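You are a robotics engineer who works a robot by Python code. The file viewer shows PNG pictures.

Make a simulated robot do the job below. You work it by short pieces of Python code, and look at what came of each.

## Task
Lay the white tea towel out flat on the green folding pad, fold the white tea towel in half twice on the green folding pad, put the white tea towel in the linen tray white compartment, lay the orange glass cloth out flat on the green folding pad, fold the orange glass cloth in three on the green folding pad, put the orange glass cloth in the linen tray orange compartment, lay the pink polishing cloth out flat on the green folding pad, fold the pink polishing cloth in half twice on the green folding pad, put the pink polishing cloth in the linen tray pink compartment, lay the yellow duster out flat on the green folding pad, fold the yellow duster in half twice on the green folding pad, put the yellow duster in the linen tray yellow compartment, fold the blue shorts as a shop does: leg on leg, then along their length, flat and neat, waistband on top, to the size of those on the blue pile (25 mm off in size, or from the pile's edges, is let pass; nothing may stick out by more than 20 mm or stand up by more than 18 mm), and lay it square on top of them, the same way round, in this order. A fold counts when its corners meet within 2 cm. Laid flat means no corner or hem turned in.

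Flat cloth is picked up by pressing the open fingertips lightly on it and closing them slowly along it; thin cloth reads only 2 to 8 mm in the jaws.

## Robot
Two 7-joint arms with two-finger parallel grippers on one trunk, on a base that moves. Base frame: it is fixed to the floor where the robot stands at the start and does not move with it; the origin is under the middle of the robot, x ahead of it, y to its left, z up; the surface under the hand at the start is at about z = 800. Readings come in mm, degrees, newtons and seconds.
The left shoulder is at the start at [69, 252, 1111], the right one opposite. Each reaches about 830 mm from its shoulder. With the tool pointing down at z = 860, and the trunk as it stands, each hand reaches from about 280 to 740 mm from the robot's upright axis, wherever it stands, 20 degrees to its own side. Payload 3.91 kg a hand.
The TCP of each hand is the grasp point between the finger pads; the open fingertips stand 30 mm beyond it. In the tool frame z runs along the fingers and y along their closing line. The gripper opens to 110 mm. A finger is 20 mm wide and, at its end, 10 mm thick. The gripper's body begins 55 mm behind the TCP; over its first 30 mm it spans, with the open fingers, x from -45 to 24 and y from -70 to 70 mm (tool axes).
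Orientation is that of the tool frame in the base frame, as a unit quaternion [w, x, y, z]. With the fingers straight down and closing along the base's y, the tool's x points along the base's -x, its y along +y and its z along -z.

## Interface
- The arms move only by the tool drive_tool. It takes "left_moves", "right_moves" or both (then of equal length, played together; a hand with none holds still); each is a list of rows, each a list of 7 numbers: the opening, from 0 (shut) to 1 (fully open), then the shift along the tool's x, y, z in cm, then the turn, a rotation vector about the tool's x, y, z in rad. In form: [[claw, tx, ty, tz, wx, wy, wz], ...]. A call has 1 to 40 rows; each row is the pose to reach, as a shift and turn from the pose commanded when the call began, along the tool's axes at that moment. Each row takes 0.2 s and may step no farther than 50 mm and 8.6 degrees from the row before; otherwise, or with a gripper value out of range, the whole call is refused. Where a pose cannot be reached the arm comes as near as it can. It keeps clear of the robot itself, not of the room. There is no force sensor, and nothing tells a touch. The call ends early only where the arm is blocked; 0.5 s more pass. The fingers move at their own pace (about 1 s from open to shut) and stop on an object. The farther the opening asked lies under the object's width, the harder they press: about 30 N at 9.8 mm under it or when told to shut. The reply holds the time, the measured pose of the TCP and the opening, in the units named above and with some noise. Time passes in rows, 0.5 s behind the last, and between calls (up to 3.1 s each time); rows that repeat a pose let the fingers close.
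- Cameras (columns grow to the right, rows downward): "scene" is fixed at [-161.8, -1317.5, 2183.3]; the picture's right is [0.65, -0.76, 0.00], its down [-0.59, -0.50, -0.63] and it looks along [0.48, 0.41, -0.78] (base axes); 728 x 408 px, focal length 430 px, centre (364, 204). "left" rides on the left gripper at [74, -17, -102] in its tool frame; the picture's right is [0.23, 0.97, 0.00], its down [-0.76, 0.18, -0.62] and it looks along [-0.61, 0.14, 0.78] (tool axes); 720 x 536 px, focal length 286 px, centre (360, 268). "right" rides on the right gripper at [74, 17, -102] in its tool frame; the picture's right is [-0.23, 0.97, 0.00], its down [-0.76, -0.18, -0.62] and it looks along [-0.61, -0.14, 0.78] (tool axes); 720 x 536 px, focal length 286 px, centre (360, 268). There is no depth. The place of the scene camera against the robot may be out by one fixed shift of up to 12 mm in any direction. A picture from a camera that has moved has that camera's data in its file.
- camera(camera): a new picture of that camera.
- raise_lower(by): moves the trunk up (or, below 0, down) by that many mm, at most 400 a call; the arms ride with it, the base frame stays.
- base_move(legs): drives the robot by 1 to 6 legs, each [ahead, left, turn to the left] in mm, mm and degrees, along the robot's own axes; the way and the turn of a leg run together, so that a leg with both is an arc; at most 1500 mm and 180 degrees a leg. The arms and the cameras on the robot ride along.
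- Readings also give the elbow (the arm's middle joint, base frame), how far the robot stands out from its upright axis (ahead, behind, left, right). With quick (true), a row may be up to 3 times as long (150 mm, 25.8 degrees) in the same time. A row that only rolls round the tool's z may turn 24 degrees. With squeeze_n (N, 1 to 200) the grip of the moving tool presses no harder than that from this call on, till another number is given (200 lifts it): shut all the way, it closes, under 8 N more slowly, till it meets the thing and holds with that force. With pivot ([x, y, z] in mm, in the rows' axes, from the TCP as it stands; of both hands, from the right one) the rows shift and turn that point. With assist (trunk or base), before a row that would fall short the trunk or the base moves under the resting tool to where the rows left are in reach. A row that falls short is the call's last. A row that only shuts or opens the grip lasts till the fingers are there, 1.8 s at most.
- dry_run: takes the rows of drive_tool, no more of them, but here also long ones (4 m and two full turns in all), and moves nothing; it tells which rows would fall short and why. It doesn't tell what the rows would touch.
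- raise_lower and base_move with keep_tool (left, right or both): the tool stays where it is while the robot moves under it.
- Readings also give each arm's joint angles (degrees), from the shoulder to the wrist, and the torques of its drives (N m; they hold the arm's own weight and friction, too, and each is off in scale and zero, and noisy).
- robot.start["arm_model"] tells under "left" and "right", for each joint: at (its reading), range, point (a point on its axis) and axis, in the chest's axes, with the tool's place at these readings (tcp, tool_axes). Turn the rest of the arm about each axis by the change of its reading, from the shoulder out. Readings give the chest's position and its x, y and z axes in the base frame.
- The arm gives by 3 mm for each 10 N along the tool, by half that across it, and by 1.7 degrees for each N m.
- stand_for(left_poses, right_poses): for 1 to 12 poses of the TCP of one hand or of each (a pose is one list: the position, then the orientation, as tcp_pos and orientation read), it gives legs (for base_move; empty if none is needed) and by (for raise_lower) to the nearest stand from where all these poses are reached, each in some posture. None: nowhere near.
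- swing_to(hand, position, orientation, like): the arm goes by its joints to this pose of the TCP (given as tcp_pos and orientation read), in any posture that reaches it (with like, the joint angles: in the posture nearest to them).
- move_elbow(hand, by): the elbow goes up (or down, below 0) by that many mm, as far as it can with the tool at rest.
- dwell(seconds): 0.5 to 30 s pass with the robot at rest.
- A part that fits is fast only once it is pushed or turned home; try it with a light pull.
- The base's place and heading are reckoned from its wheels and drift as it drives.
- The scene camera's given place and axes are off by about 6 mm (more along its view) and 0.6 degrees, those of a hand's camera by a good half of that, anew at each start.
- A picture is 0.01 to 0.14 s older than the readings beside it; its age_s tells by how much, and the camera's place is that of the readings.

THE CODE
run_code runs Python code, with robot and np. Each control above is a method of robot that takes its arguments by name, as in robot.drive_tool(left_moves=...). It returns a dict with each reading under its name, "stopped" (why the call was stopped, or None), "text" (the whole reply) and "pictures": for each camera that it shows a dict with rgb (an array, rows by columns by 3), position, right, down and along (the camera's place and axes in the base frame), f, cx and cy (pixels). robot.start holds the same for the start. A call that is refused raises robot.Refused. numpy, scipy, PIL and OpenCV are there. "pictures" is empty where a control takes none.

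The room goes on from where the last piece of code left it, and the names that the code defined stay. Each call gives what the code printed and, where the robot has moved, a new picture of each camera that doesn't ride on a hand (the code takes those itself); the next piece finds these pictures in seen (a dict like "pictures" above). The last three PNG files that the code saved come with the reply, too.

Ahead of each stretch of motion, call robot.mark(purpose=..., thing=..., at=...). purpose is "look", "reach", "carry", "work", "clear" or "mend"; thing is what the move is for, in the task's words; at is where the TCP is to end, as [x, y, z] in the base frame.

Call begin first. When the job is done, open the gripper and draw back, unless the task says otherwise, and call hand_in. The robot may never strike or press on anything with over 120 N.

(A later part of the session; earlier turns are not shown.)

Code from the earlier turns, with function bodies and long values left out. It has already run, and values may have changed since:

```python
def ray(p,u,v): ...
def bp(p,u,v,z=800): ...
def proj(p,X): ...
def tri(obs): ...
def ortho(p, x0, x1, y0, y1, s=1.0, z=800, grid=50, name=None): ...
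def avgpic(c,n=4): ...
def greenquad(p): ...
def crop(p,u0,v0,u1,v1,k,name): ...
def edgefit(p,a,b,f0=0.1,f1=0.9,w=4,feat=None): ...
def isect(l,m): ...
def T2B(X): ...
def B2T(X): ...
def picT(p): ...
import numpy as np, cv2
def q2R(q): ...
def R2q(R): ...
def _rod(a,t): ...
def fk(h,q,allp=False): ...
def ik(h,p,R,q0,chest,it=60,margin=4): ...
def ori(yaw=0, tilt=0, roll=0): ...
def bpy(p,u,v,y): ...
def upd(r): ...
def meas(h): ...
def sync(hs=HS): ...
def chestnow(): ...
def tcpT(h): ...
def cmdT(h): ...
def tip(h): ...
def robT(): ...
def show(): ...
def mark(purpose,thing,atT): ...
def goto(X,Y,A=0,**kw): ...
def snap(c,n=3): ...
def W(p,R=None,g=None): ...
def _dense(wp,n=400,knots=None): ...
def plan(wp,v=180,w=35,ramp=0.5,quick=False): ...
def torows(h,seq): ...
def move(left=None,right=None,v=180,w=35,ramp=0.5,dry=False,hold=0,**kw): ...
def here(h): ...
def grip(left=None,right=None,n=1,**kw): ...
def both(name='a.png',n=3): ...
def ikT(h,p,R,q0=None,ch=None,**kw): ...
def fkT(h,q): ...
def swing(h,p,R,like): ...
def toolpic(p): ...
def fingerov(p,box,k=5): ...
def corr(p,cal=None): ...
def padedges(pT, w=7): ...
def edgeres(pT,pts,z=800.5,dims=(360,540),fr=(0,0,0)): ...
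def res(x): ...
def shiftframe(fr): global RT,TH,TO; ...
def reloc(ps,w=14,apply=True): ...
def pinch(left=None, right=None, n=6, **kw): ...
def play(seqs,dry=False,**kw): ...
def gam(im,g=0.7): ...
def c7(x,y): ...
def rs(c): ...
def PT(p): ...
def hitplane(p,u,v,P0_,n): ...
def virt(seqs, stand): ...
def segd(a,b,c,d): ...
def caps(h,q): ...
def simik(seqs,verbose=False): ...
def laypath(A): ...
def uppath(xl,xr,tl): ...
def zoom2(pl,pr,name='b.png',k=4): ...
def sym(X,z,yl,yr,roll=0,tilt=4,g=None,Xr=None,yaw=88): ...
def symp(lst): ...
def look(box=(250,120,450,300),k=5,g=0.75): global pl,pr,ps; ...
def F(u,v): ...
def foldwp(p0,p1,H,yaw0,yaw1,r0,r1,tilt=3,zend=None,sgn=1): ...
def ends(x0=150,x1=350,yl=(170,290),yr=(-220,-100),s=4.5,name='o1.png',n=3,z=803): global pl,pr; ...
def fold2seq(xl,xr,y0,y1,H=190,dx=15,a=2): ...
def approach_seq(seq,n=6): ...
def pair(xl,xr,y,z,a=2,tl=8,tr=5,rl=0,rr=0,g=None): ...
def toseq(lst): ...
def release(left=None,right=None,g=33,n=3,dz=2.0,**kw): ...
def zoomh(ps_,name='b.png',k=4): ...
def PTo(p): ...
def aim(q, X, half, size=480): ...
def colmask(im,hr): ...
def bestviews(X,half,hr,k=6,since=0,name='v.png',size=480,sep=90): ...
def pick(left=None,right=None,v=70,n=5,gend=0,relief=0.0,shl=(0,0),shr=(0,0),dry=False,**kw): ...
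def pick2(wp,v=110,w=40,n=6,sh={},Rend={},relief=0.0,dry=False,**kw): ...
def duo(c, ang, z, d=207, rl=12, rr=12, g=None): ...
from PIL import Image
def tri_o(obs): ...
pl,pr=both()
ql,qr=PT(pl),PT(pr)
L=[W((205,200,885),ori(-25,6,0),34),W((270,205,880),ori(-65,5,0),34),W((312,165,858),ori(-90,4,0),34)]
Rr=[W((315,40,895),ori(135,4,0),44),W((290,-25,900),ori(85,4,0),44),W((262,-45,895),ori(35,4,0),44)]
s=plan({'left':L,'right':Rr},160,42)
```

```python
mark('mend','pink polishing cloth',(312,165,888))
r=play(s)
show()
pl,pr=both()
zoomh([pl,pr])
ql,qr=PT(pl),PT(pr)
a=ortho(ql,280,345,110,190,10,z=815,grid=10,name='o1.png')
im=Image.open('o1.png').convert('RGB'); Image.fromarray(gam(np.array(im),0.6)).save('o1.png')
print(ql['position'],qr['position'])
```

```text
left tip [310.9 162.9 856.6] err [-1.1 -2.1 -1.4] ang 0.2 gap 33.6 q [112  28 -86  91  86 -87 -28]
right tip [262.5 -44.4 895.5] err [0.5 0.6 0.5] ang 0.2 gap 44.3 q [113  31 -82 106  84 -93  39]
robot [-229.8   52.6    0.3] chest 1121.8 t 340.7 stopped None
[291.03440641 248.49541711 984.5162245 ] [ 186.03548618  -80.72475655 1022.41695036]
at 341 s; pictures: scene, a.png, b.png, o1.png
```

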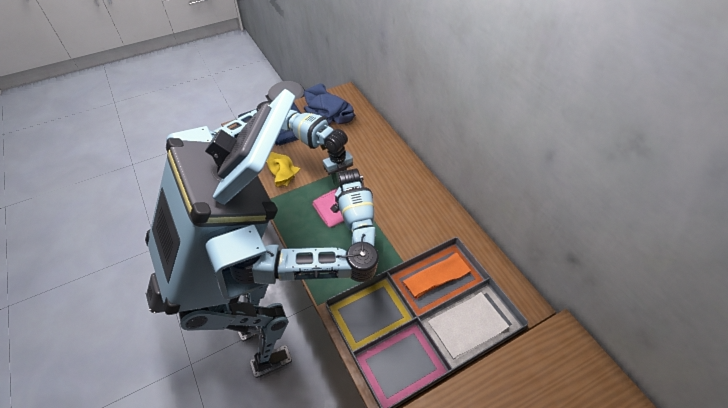

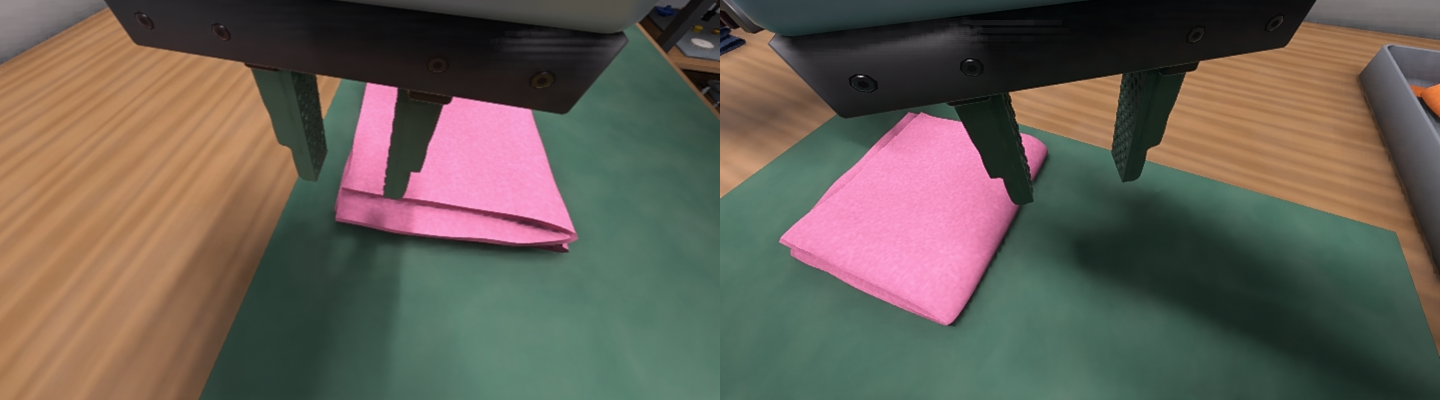

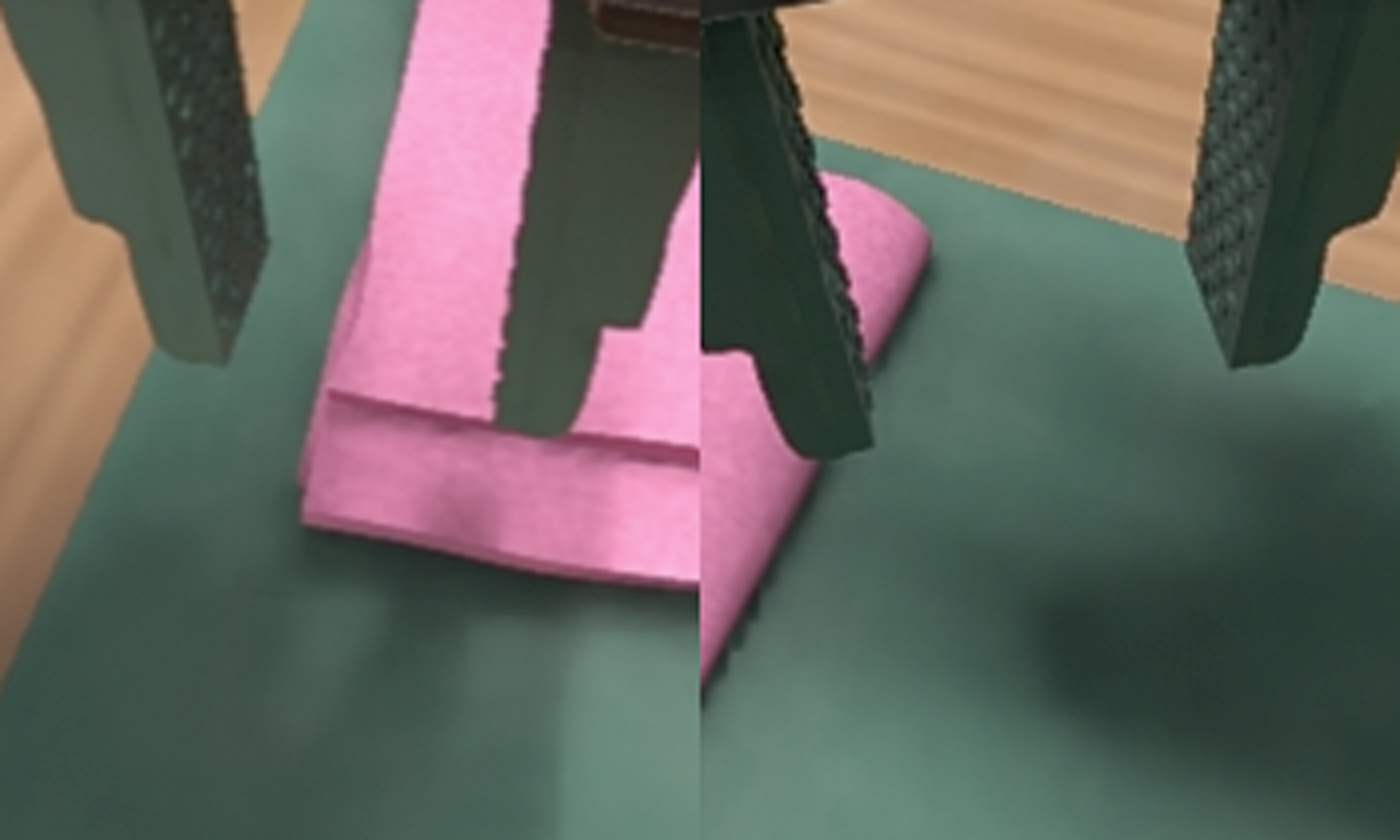

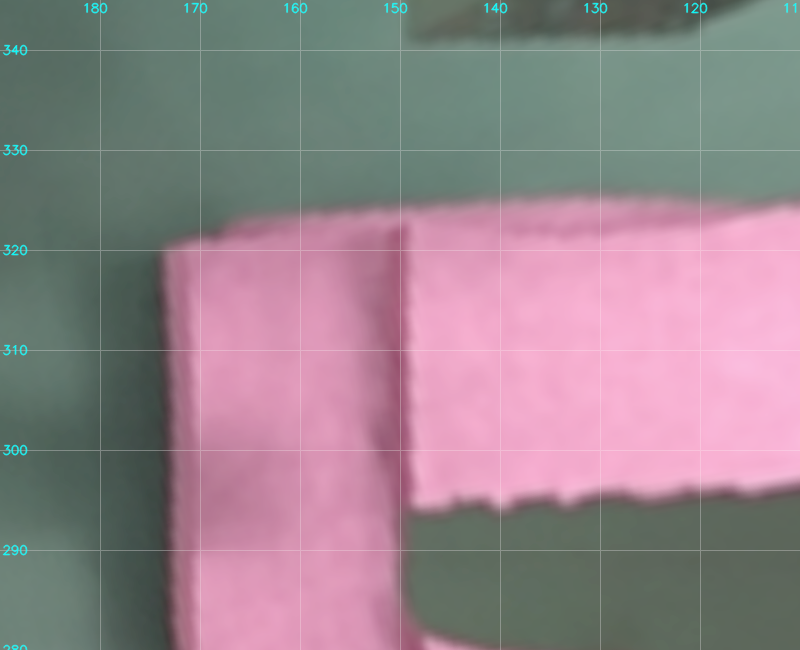

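```python
mark('mend','pink polishing cloth',(314,138,849))
Rl=ori(-90,2,0)
r=move(left=[W((314,141,835),Rl,34),W((314,138,819),Rl,34)],v=70)
show()
pl,pr=both()
zoomh([pl,pr])
```

```text
left tip [313.7 137.9 819.4] err [-0.5 -0.1  0.4] ang 0.3 gap 33.3 q [109  23 -88  87  82 -86 -26]
right tip [262.6 -44.4 895.6] err [0.6 0.6 0.6] ang 0.3 gap 44.3 q [113  31 -82 106  84 -93  39]
robot [-229.8   52.6    0.3] chest 1121.8 t 342.4 stopped None
at 342 s; pictures: scene, a.png, b.png
```

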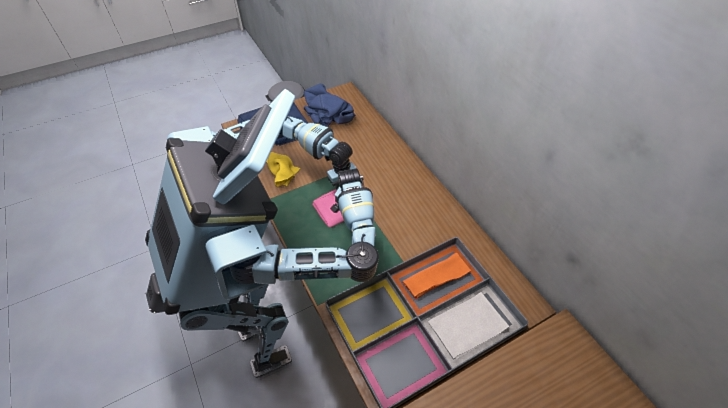

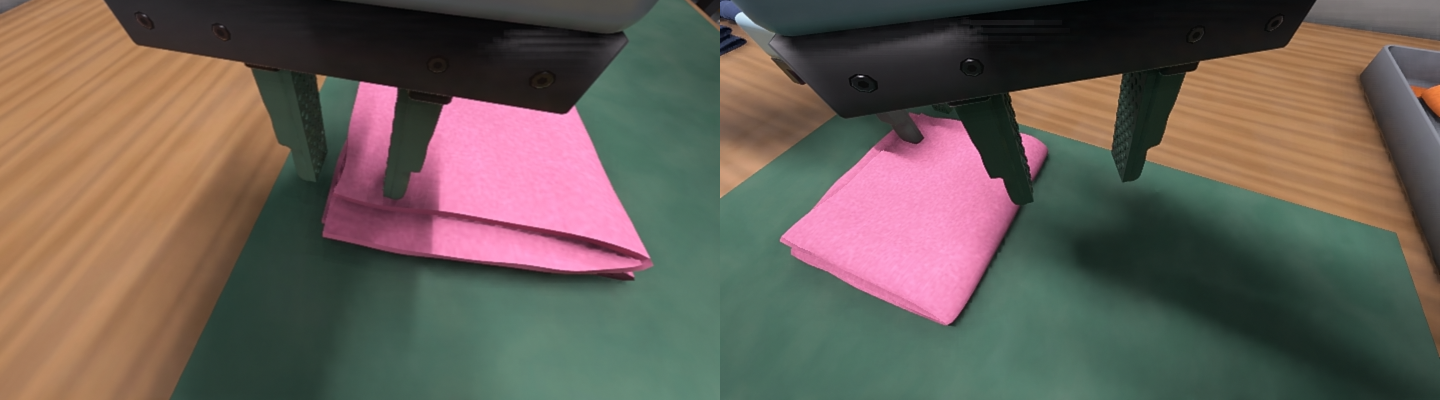

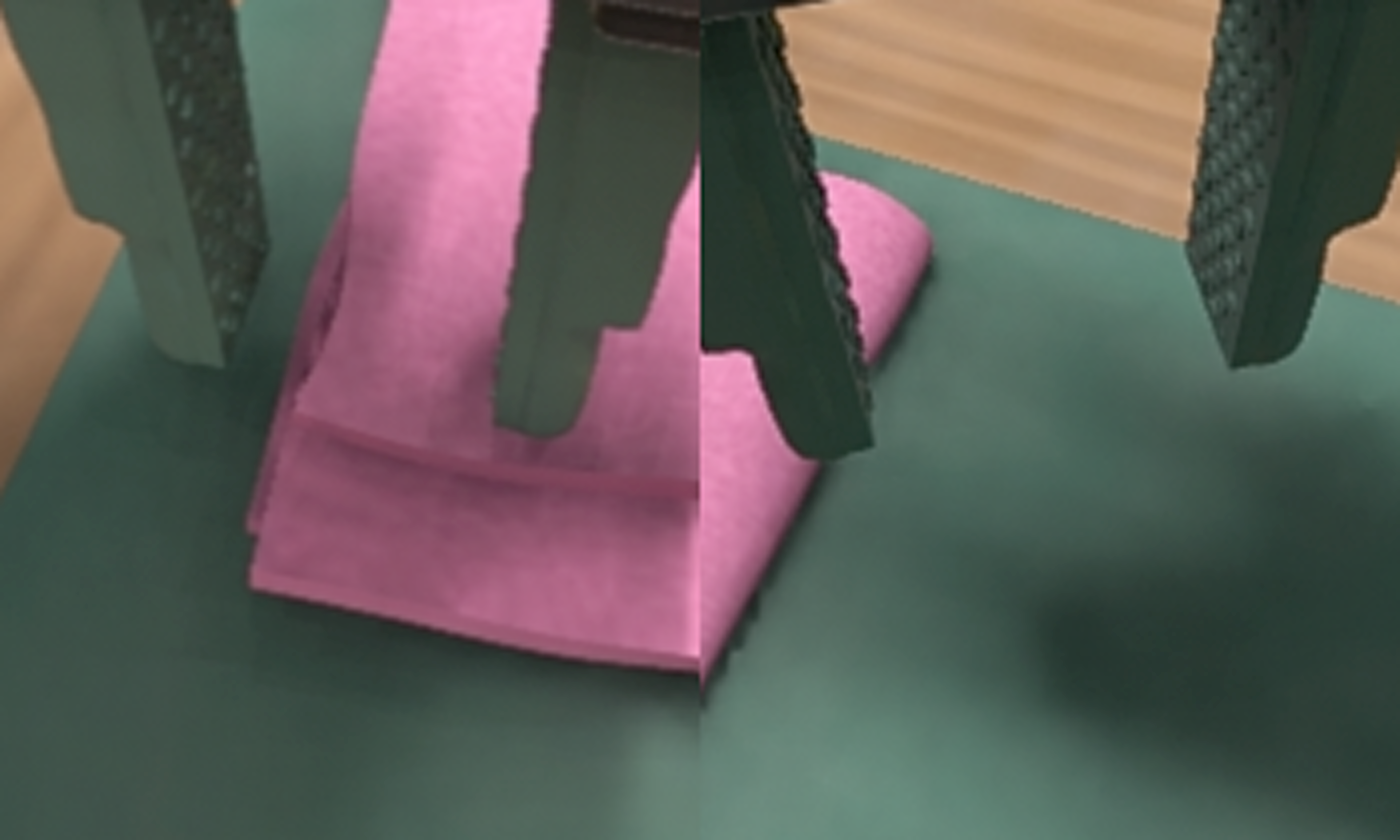

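```python
gs=[28,22,16,10,4,0,0]
seqs={'left':[(np.array([314-0.40*(34-max(g,3)),138,818.0+ (0 if g>12 else 1.0)]),Rl,g) for g in gs]}
r=play(seqs)
show()
pl,pr=both()
zoomh([pl,pr])
```

```text
left tip [301.1 137.7 818.2] err [-0.5 -0.4 -0.8] ang 0.2 gap 7.0 q [110  24 -89  90  82 -85 -24]
right tip [262.5 -44.4 895.6] err [0.5 0.6 0.6] ang 0.3 gap 44.3 q [113  31 -82 106  84 -93  39]
robot [-229.8   52.6    0.3] chest 1119.8 t 349.0 stopped None
at 349 s; pictures: scene, a.png, b.png
```

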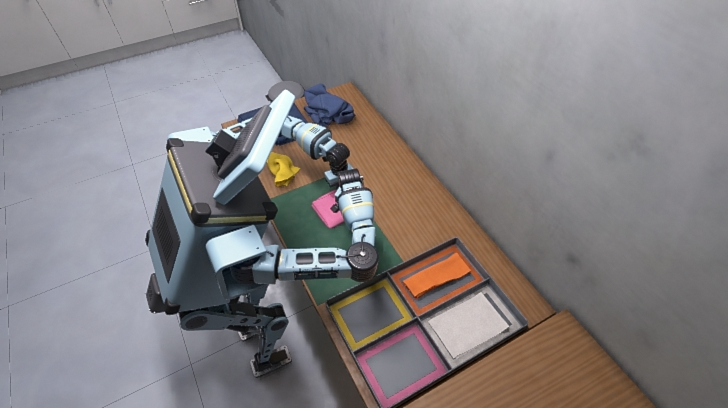

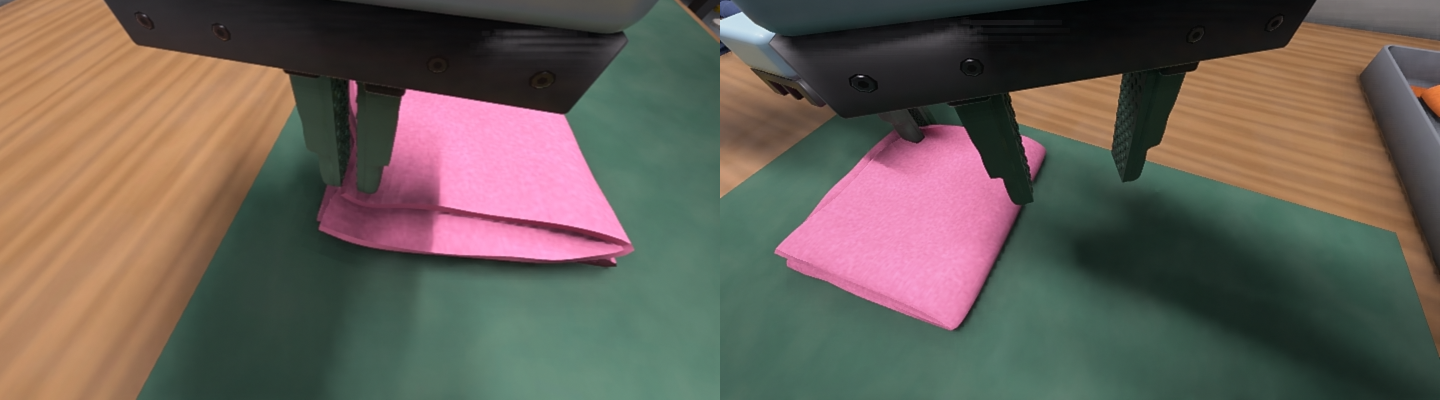

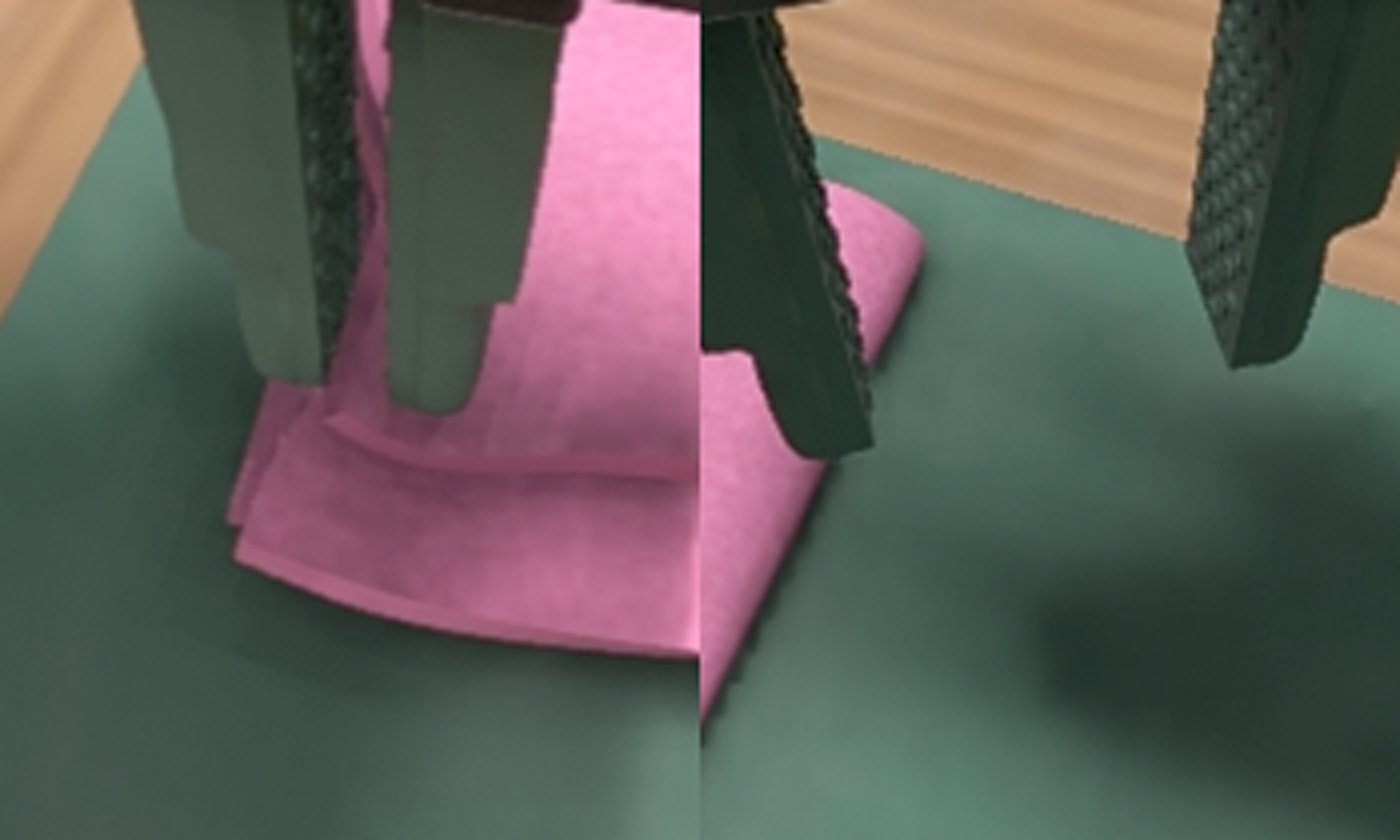

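```python
r=move(left=[W((304,140,826),Rl,0),W((308,145,832),Rl,0)],v=30)
show()
pl,pr=both()
zoomh([pl,pr])
```

```text
left tip [307.9 146.5 832.7] err [-0.1  1.5  0.7] ang 0.2 gap 3.4 q [110  24 -88  90  83 -87 -25]
right tip [262.5 -44.4 895.6] err [0.5 0.6 0.6] ang 0.3 gap 44.3 q [113  31 -82 106  84 -93  39]
robot [-229.8   52.6    0.3] chest 1119.8 t 350.8 stopped None
at 351 s; pictures: scene, a.png, b.png
```

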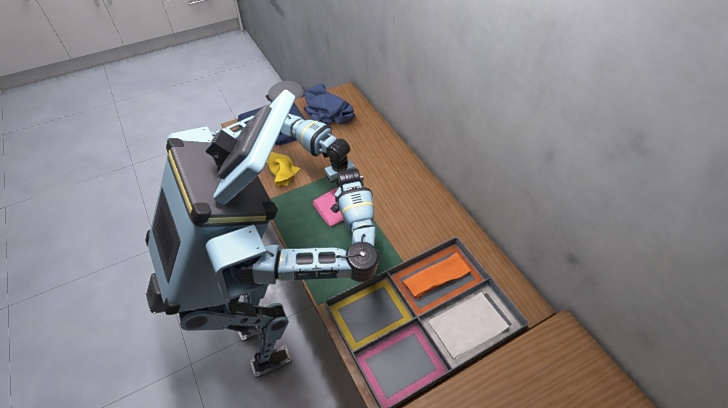

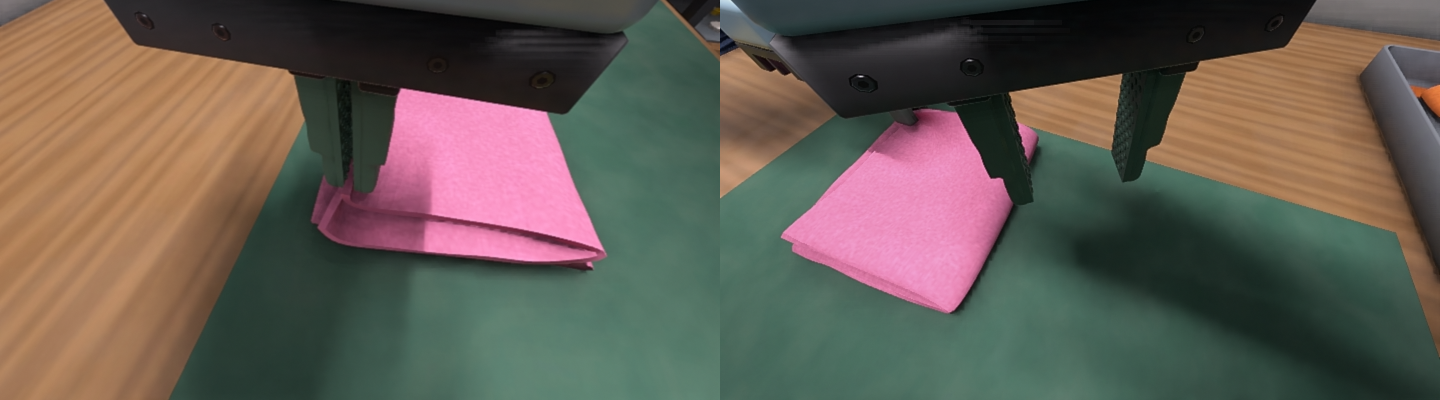

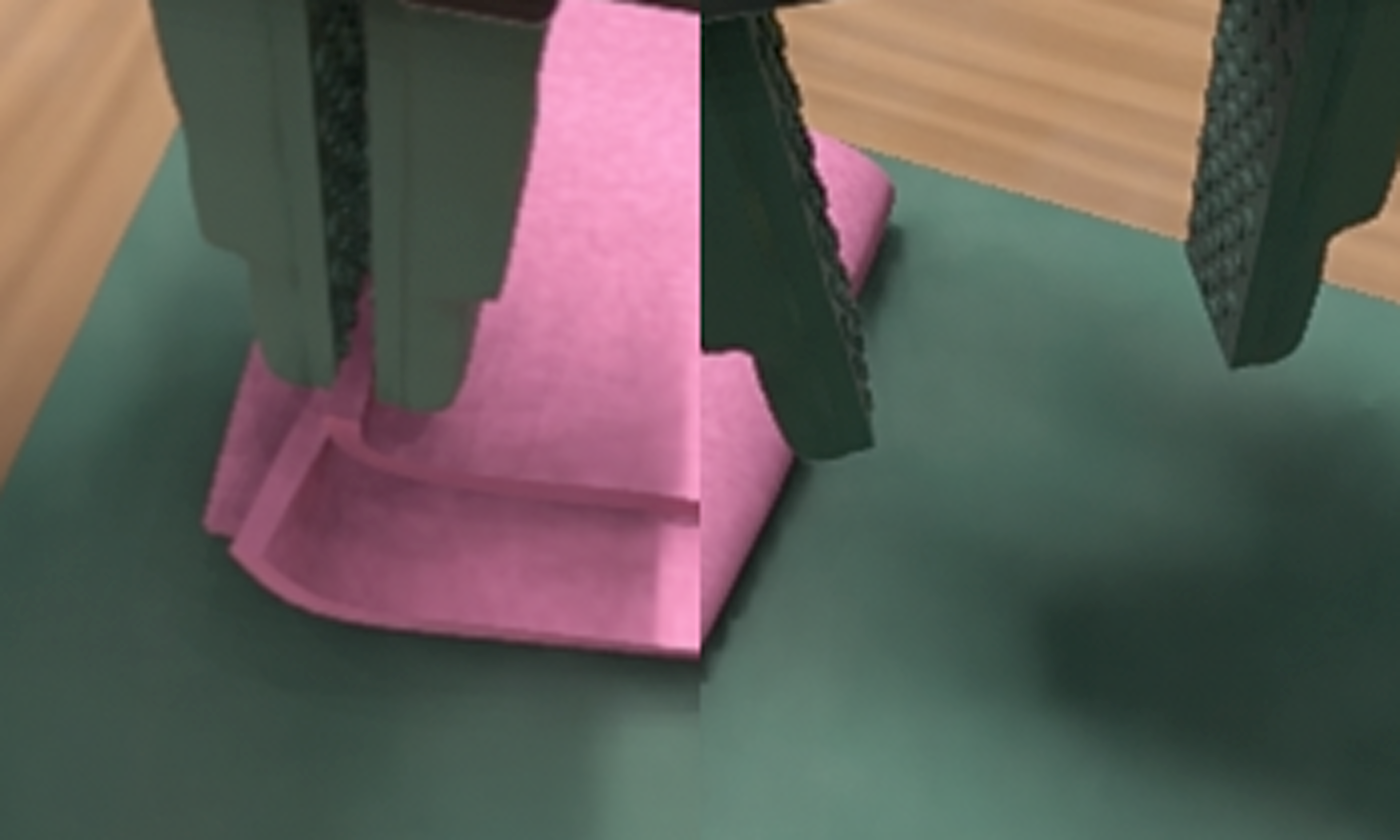

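```python
r=move(left=[W((309,143,824),Rl,0)],v=30)
mark('clear','pink polishing cloth',(314,165,888))
release((8,0),None)
r=move(left=[W((316,147,840),Rl,34),W((313,160,856),ori(-90,4,0),34)],v=80)
show()
pl,pr=both()
zoomh([pl,pr])
ql,qr=PT(pl),PT(pr)
a=ortho(ql,280,345,110,200,10,z=820,grid=10,name='o1.png')
im=Image.open('o1.png').convert('RGB'); Image.fromarray(gam(np.array(im),0.7)).save('o1.png')
print(ql['position'],qr['position'])
```

```text
left tip [313.5 160.4 855.5] err [ 0.5  0.3 -0.5] ang 0.3 gap 33.0 q [112  27 -86  90  85 -88 -28]
right tip [262.5 -44.4 895.6] err [0.5 0.6 0.6] ang 0.3 gap 44.3 q [113  31 -82 106  84 -93  39]
robot [-229.8   52.6    0.3] chest 1119.8 t 354.0 stopped None
[295.51748548 243.91273006 983.71987573] [ 186.11289364  -80.90951233 1022.51721033]
at 354 s; pictures: scene, a.png, b.png, o1.png
```

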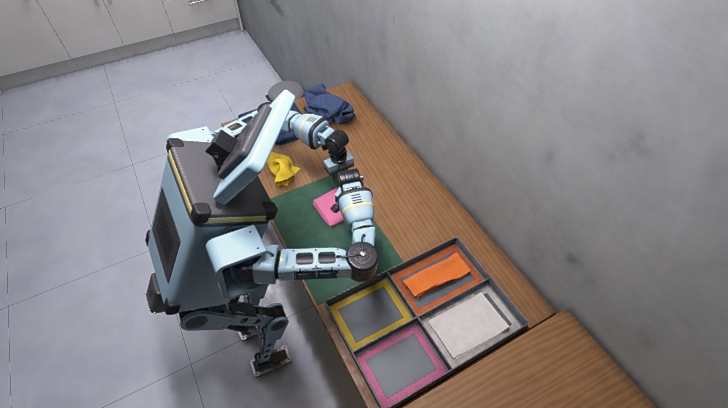

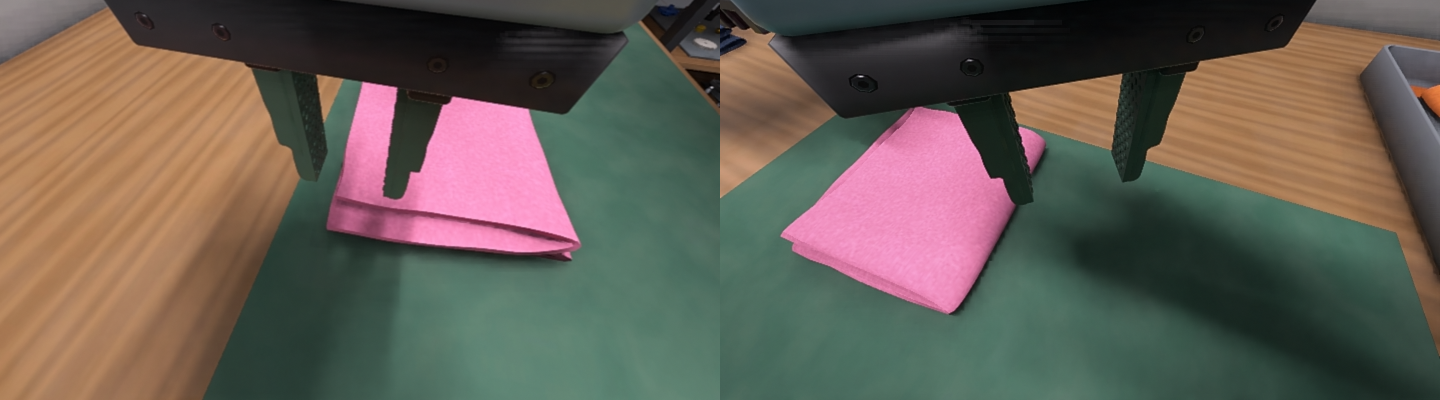

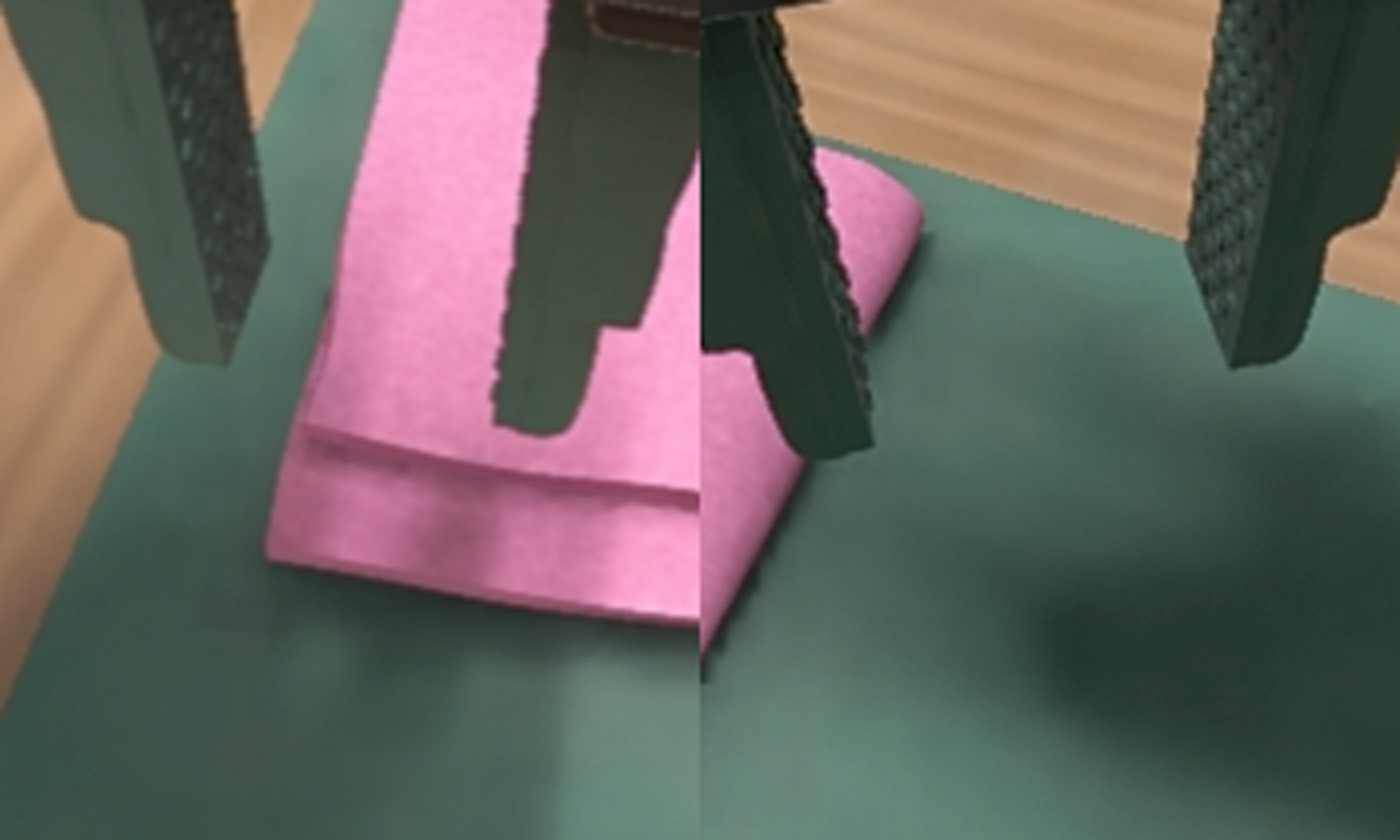

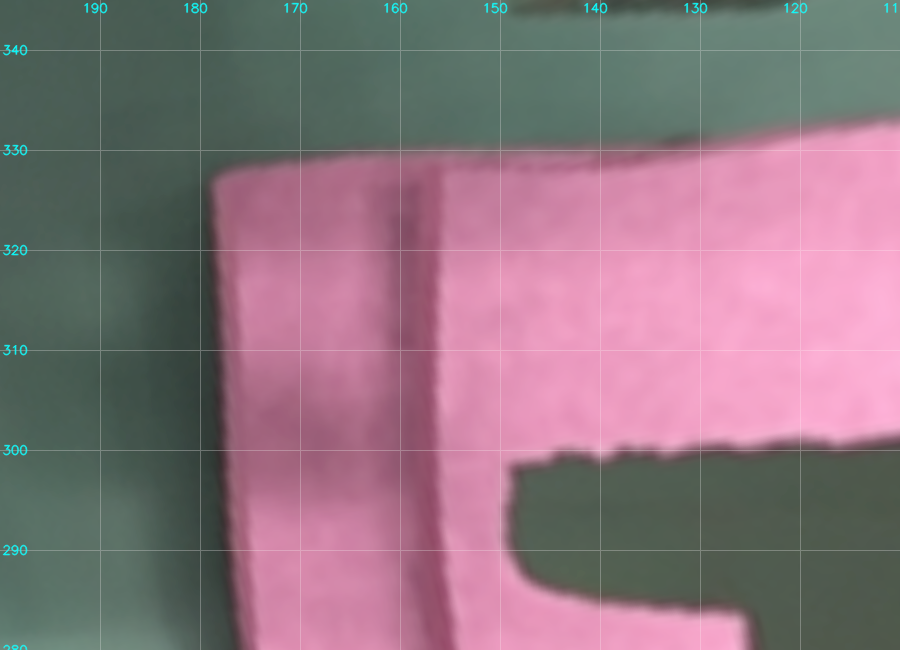

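```python
mark('clear','pink polishing cloth',(372,225,890))
L=[W((345,195,862),ori(-108,10,0),34),W((365,215,860),ori(-128,18,0),34)]
s=plan({'left':L},140,40); print(simik(s))
r=play(s,dry=True)
if 'every row' in r['text']:
    play(s); show()
    pl2=snap('left',5); q2=PT(pl2); print(q2['position'])
    a=ortho(q2,285,350,120,200,11,z=812,grid=10,name='o1.png')
    im=Image.open('o1.png').convert('RGB'); Image.fromarray(gam(np.array(im),0.6)).save('o1.png')
    v=aim(q2,np.array([325,165,812.]),45,900); Image.fromarray(gam(np.array(v['rgb'] if isinstance(v,dict) else v),0.6)).save('v.png')
```

```text
(np.float64(0.083555633152219), np.float64(117.27962731782637))
DRY 8 every row is in reach
left tip [364.2 213.2 859.3] err [-0.8 -1.9 -0.6] ang 0.2 gap 33.0 q [110  27 -80  66  98 -92 -90]
right tip [262.7 -44.5 895.6] err [0.6 0.5 0.6] ang 0.3 gap 44.3 q [113  31 -82 106  84 -93  39]
robot [-229.8   52.6    0.3] chest 1120.4 t 356.0 stopped None
[418.21886042 314.82422039 961.53836166]
at 356 s; pictures: scene, o1.png, v.png
```

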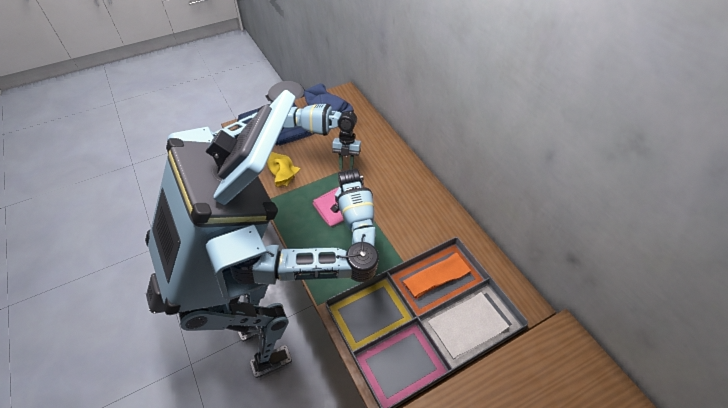

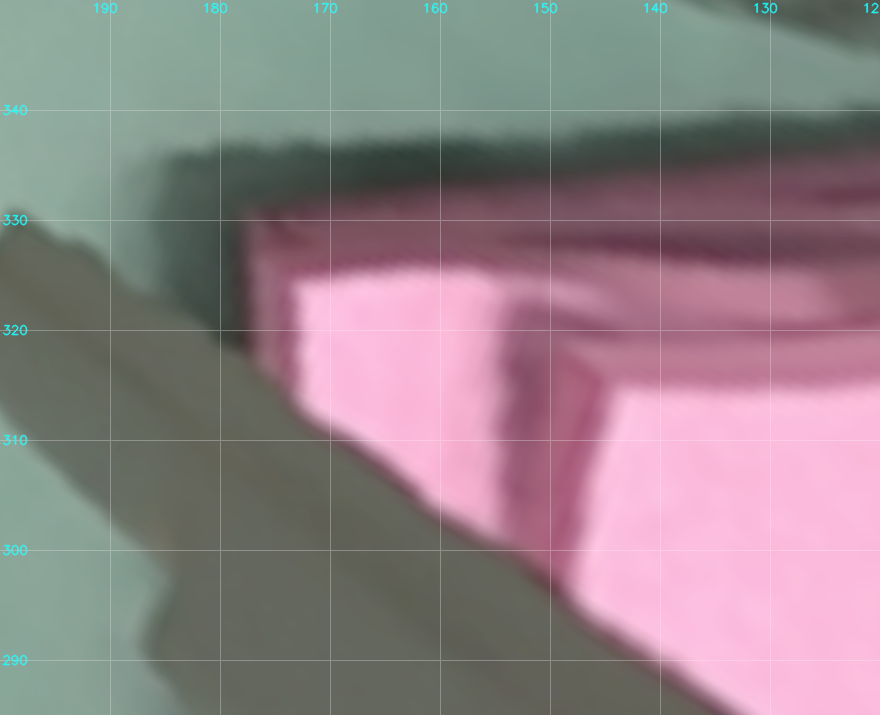

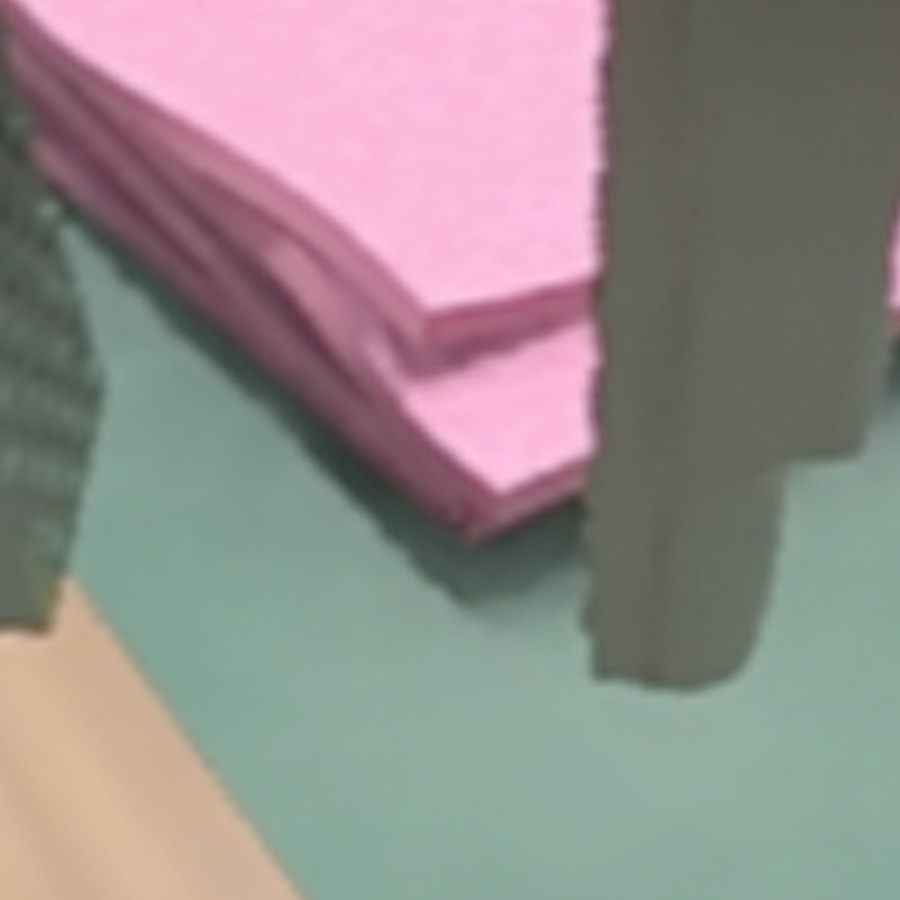

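```python
print('top',tri_o([(ql,(328.3,155.7,820)),(q2,(314.5,144.3,812))]))
print('top lower edge',tri_o([(ql,(328,158,820)),(q2,(318,148.5,812))]))
print('iu',tri_o([(ql,(327.7,177.3,820)),(q2,(324.5,173,812))]))
v=aim(q2,np.array([290,120,812.]),110,1100); Image.fromarray(gam(np.array(v['rgb'] if isinstance(v,dict) else v),0.6)).save('v.png')
```

```text
top (array([325.96847779, 161.33202278, 828.2657229 ]), [array([-0.5, -1.9]), array([1.1, 1.1])])
top lower edge (array([326.5750972 , 161.29536306, 824.54681047]), [array([-0.4, -1.5]), array([0.9, 0.8])])
iu (array([327.84294071, 176.83168592, 817.01165953]), [array([-0.3, -1.3]), array([0.8, 0.7])])
at 356 s; pictures: v.png
```

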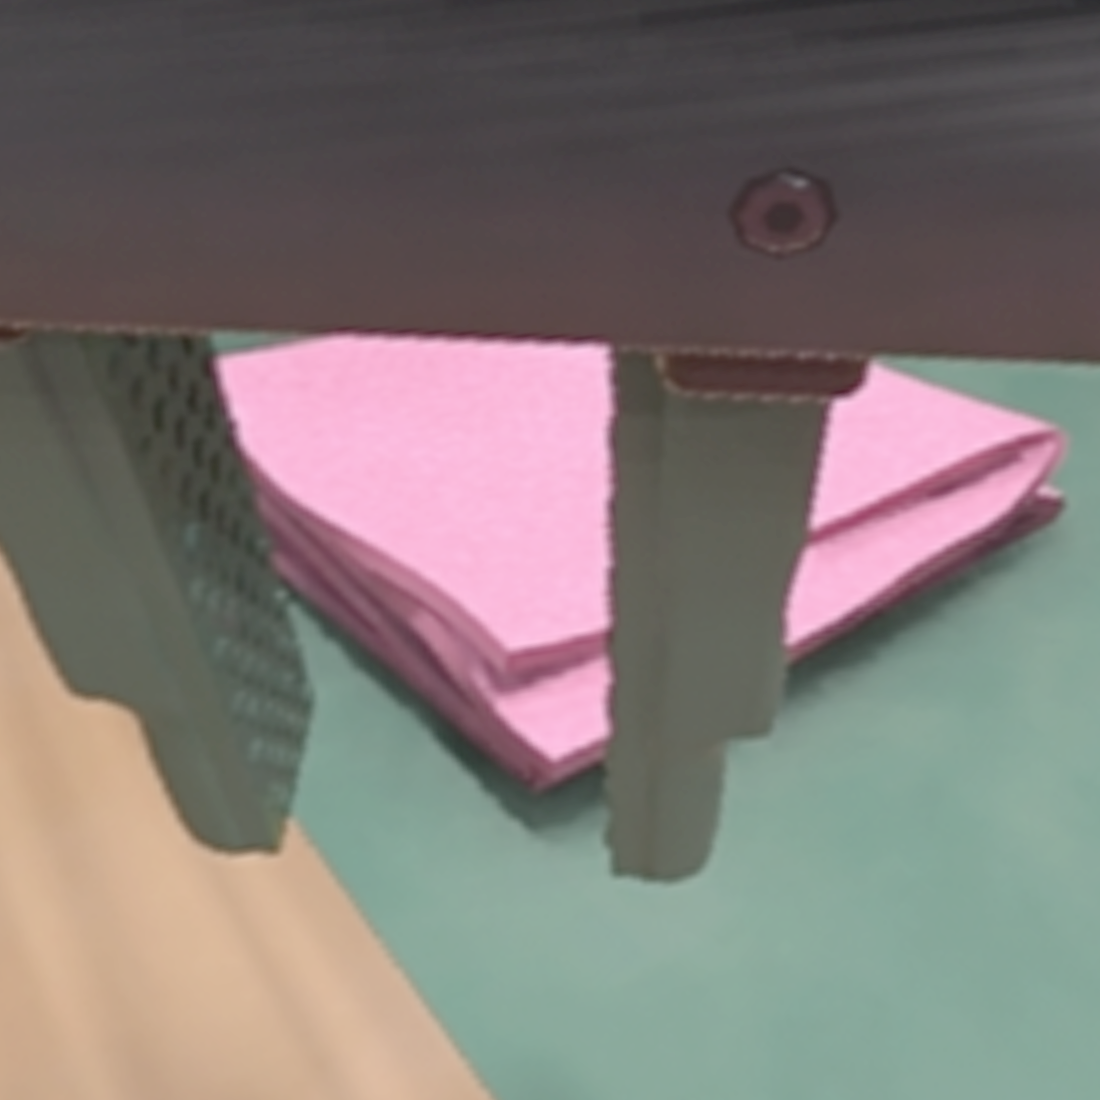

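```python
pr=snap('right',5); qr=PT(pr)
a=ortho(qr,150,370,-30,200,3.5,z=815,grid=20,name='o1.png')
ps=seen['scene'] if 'scene' in seen else None
look((320,230,480,410),5)
import dis
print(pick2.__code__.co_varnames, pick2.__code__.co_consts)
```

```text
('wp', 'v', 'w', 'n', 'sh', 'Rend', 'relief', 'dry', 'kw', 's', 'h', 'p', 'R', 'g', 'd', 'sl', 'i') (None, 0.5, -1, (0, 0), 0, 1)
at 356 s; pictures: o1.png, a.png, b.png
```

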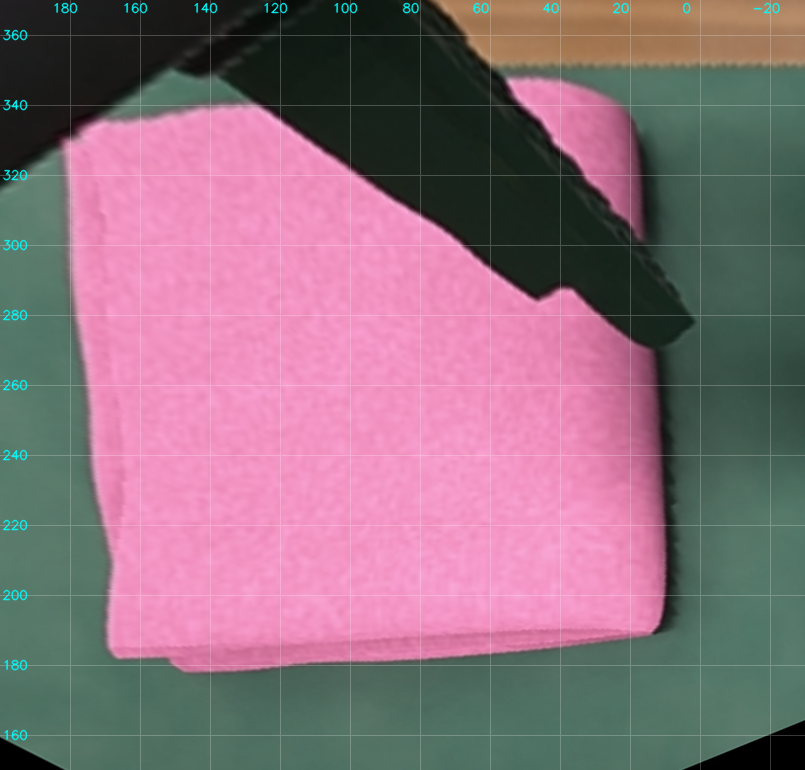

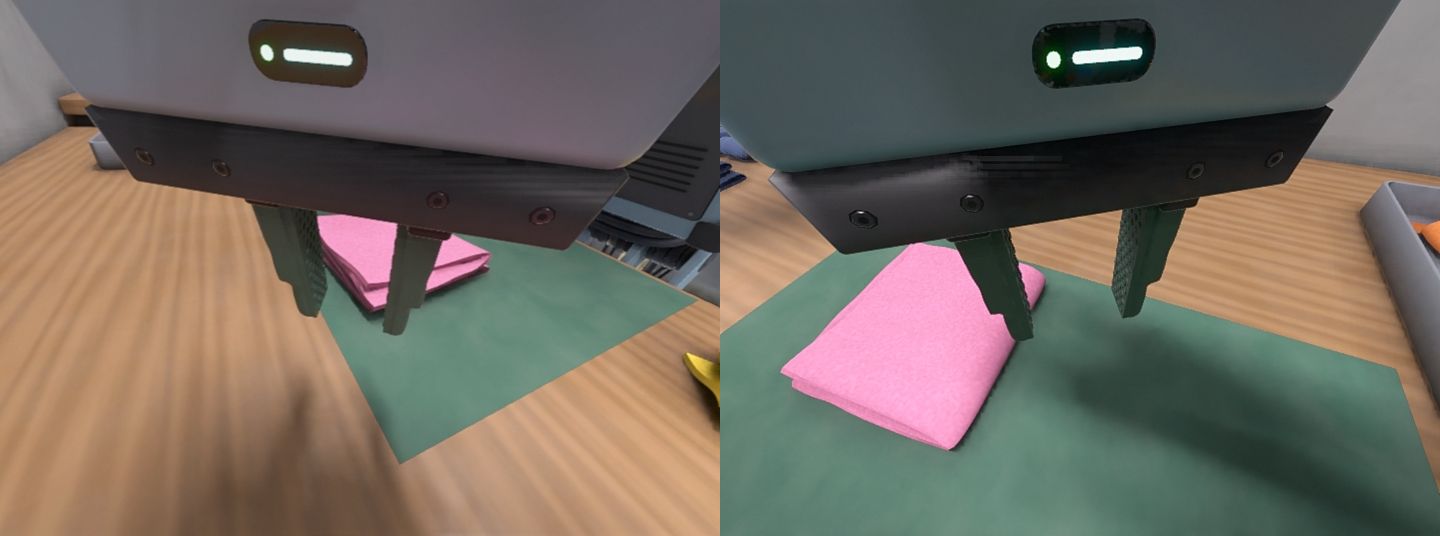

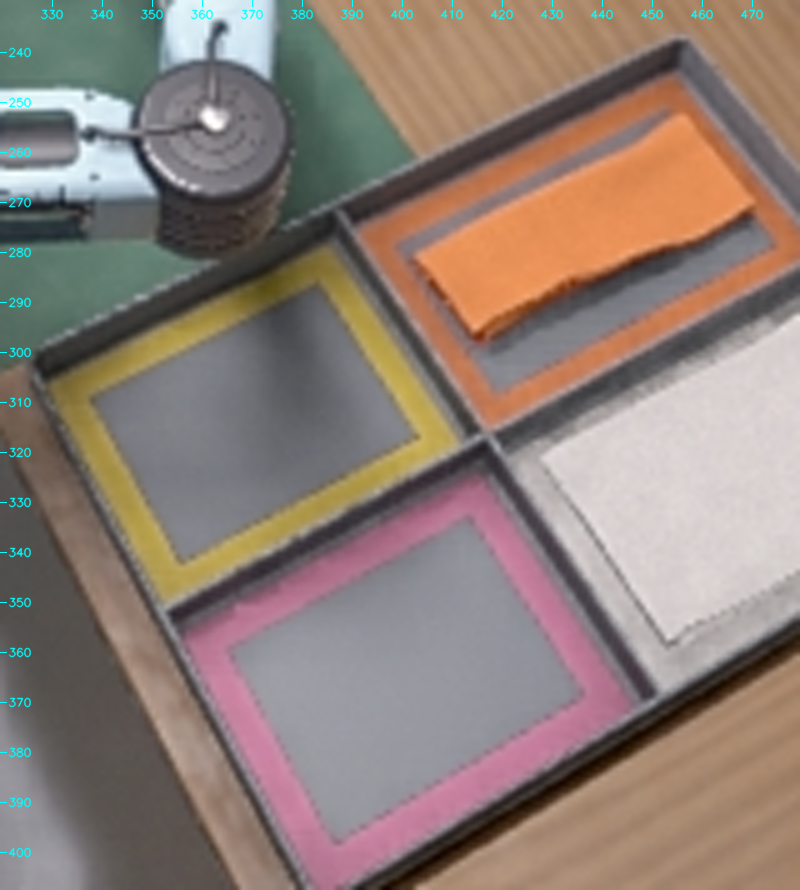

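```python
def tipsW(o, dirv, g, r, yaw, tilt=2, sgn=1):
    # o: outer fingertip (inner edge); dirv: horizontal unit vector from outer to inner finger; r: roll magnitude
    d=np.array([dirv[0]*np.cos(np.radians(r)),dirv[1]*np.cos(np.radians(r)),np.sin(np.radians(r))])
    return np.array(o,float)+d*g/2, ori(yaw,tilt,sgn*r)
yw=3; dv=(-np.sin(np.radians(yw)),np.cos(np.radians(yw)))
p0,R0=tipsW((261.5,6,802.3),dv,58,11,yw)
print(p0)
mark('reach','pink polishing cloth',(261,28,837))
Rr=[W((262,0,865),ori(15,3,6),58),W(p0+[0,-3,25],R0,58),W(p0,R0,58)]
L=[W((345,260,900),ori(-100,12,0),34),W((300,290,950),ori(-70,8,0),34),W((270,300,975),ori(-45,8,0),34)]
s=plan({'right':Rr},100,40); s2=plan({'left':L},150,42)
print(len(s['right']),len(s2['left']))
s=plan({'left':L,'right':Rr},130,42)
print(len(s['right']),simik(s)); r=play(s,dry=True)
```

```text
[260.01014248  34.42817503 807.83346087]
9 13
13 (np.float64(0.29429439745406083), np.float64(179.22851337366114))
DRY 13 every row is in reach
at 356 s; pictures: scene
```

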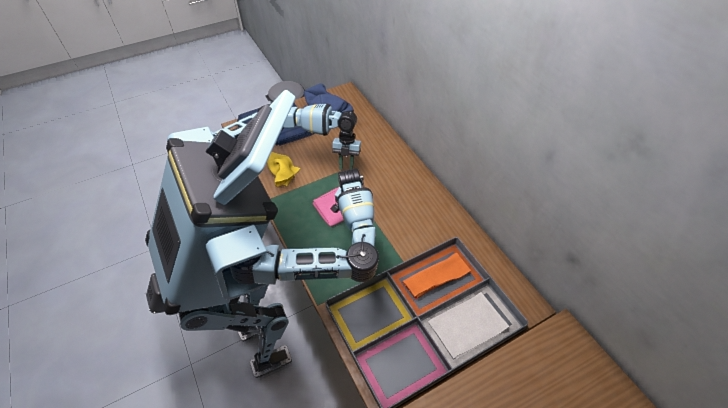

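```python
r=play(s); show()
pl,pr=both(); zoomh([pr,pr])
```

```text
left tip [268.7 299.2 974.5] err [-1.3 -0.6 -0.5] ang 0.2 gap 33.0 q [122  54 -80 110  95 -93  12]
right tip [260.4  35.9 808.3] err [0.5 1.4 0.4] ang 0.3 gap 57.5 q [102  23 -84  98  76 -81  71]
robot [-229.8   52.6    0.3] chest 1120.2 t 359.0 stopped None
at 359 s; pictures: scene, a.png, b.png
```

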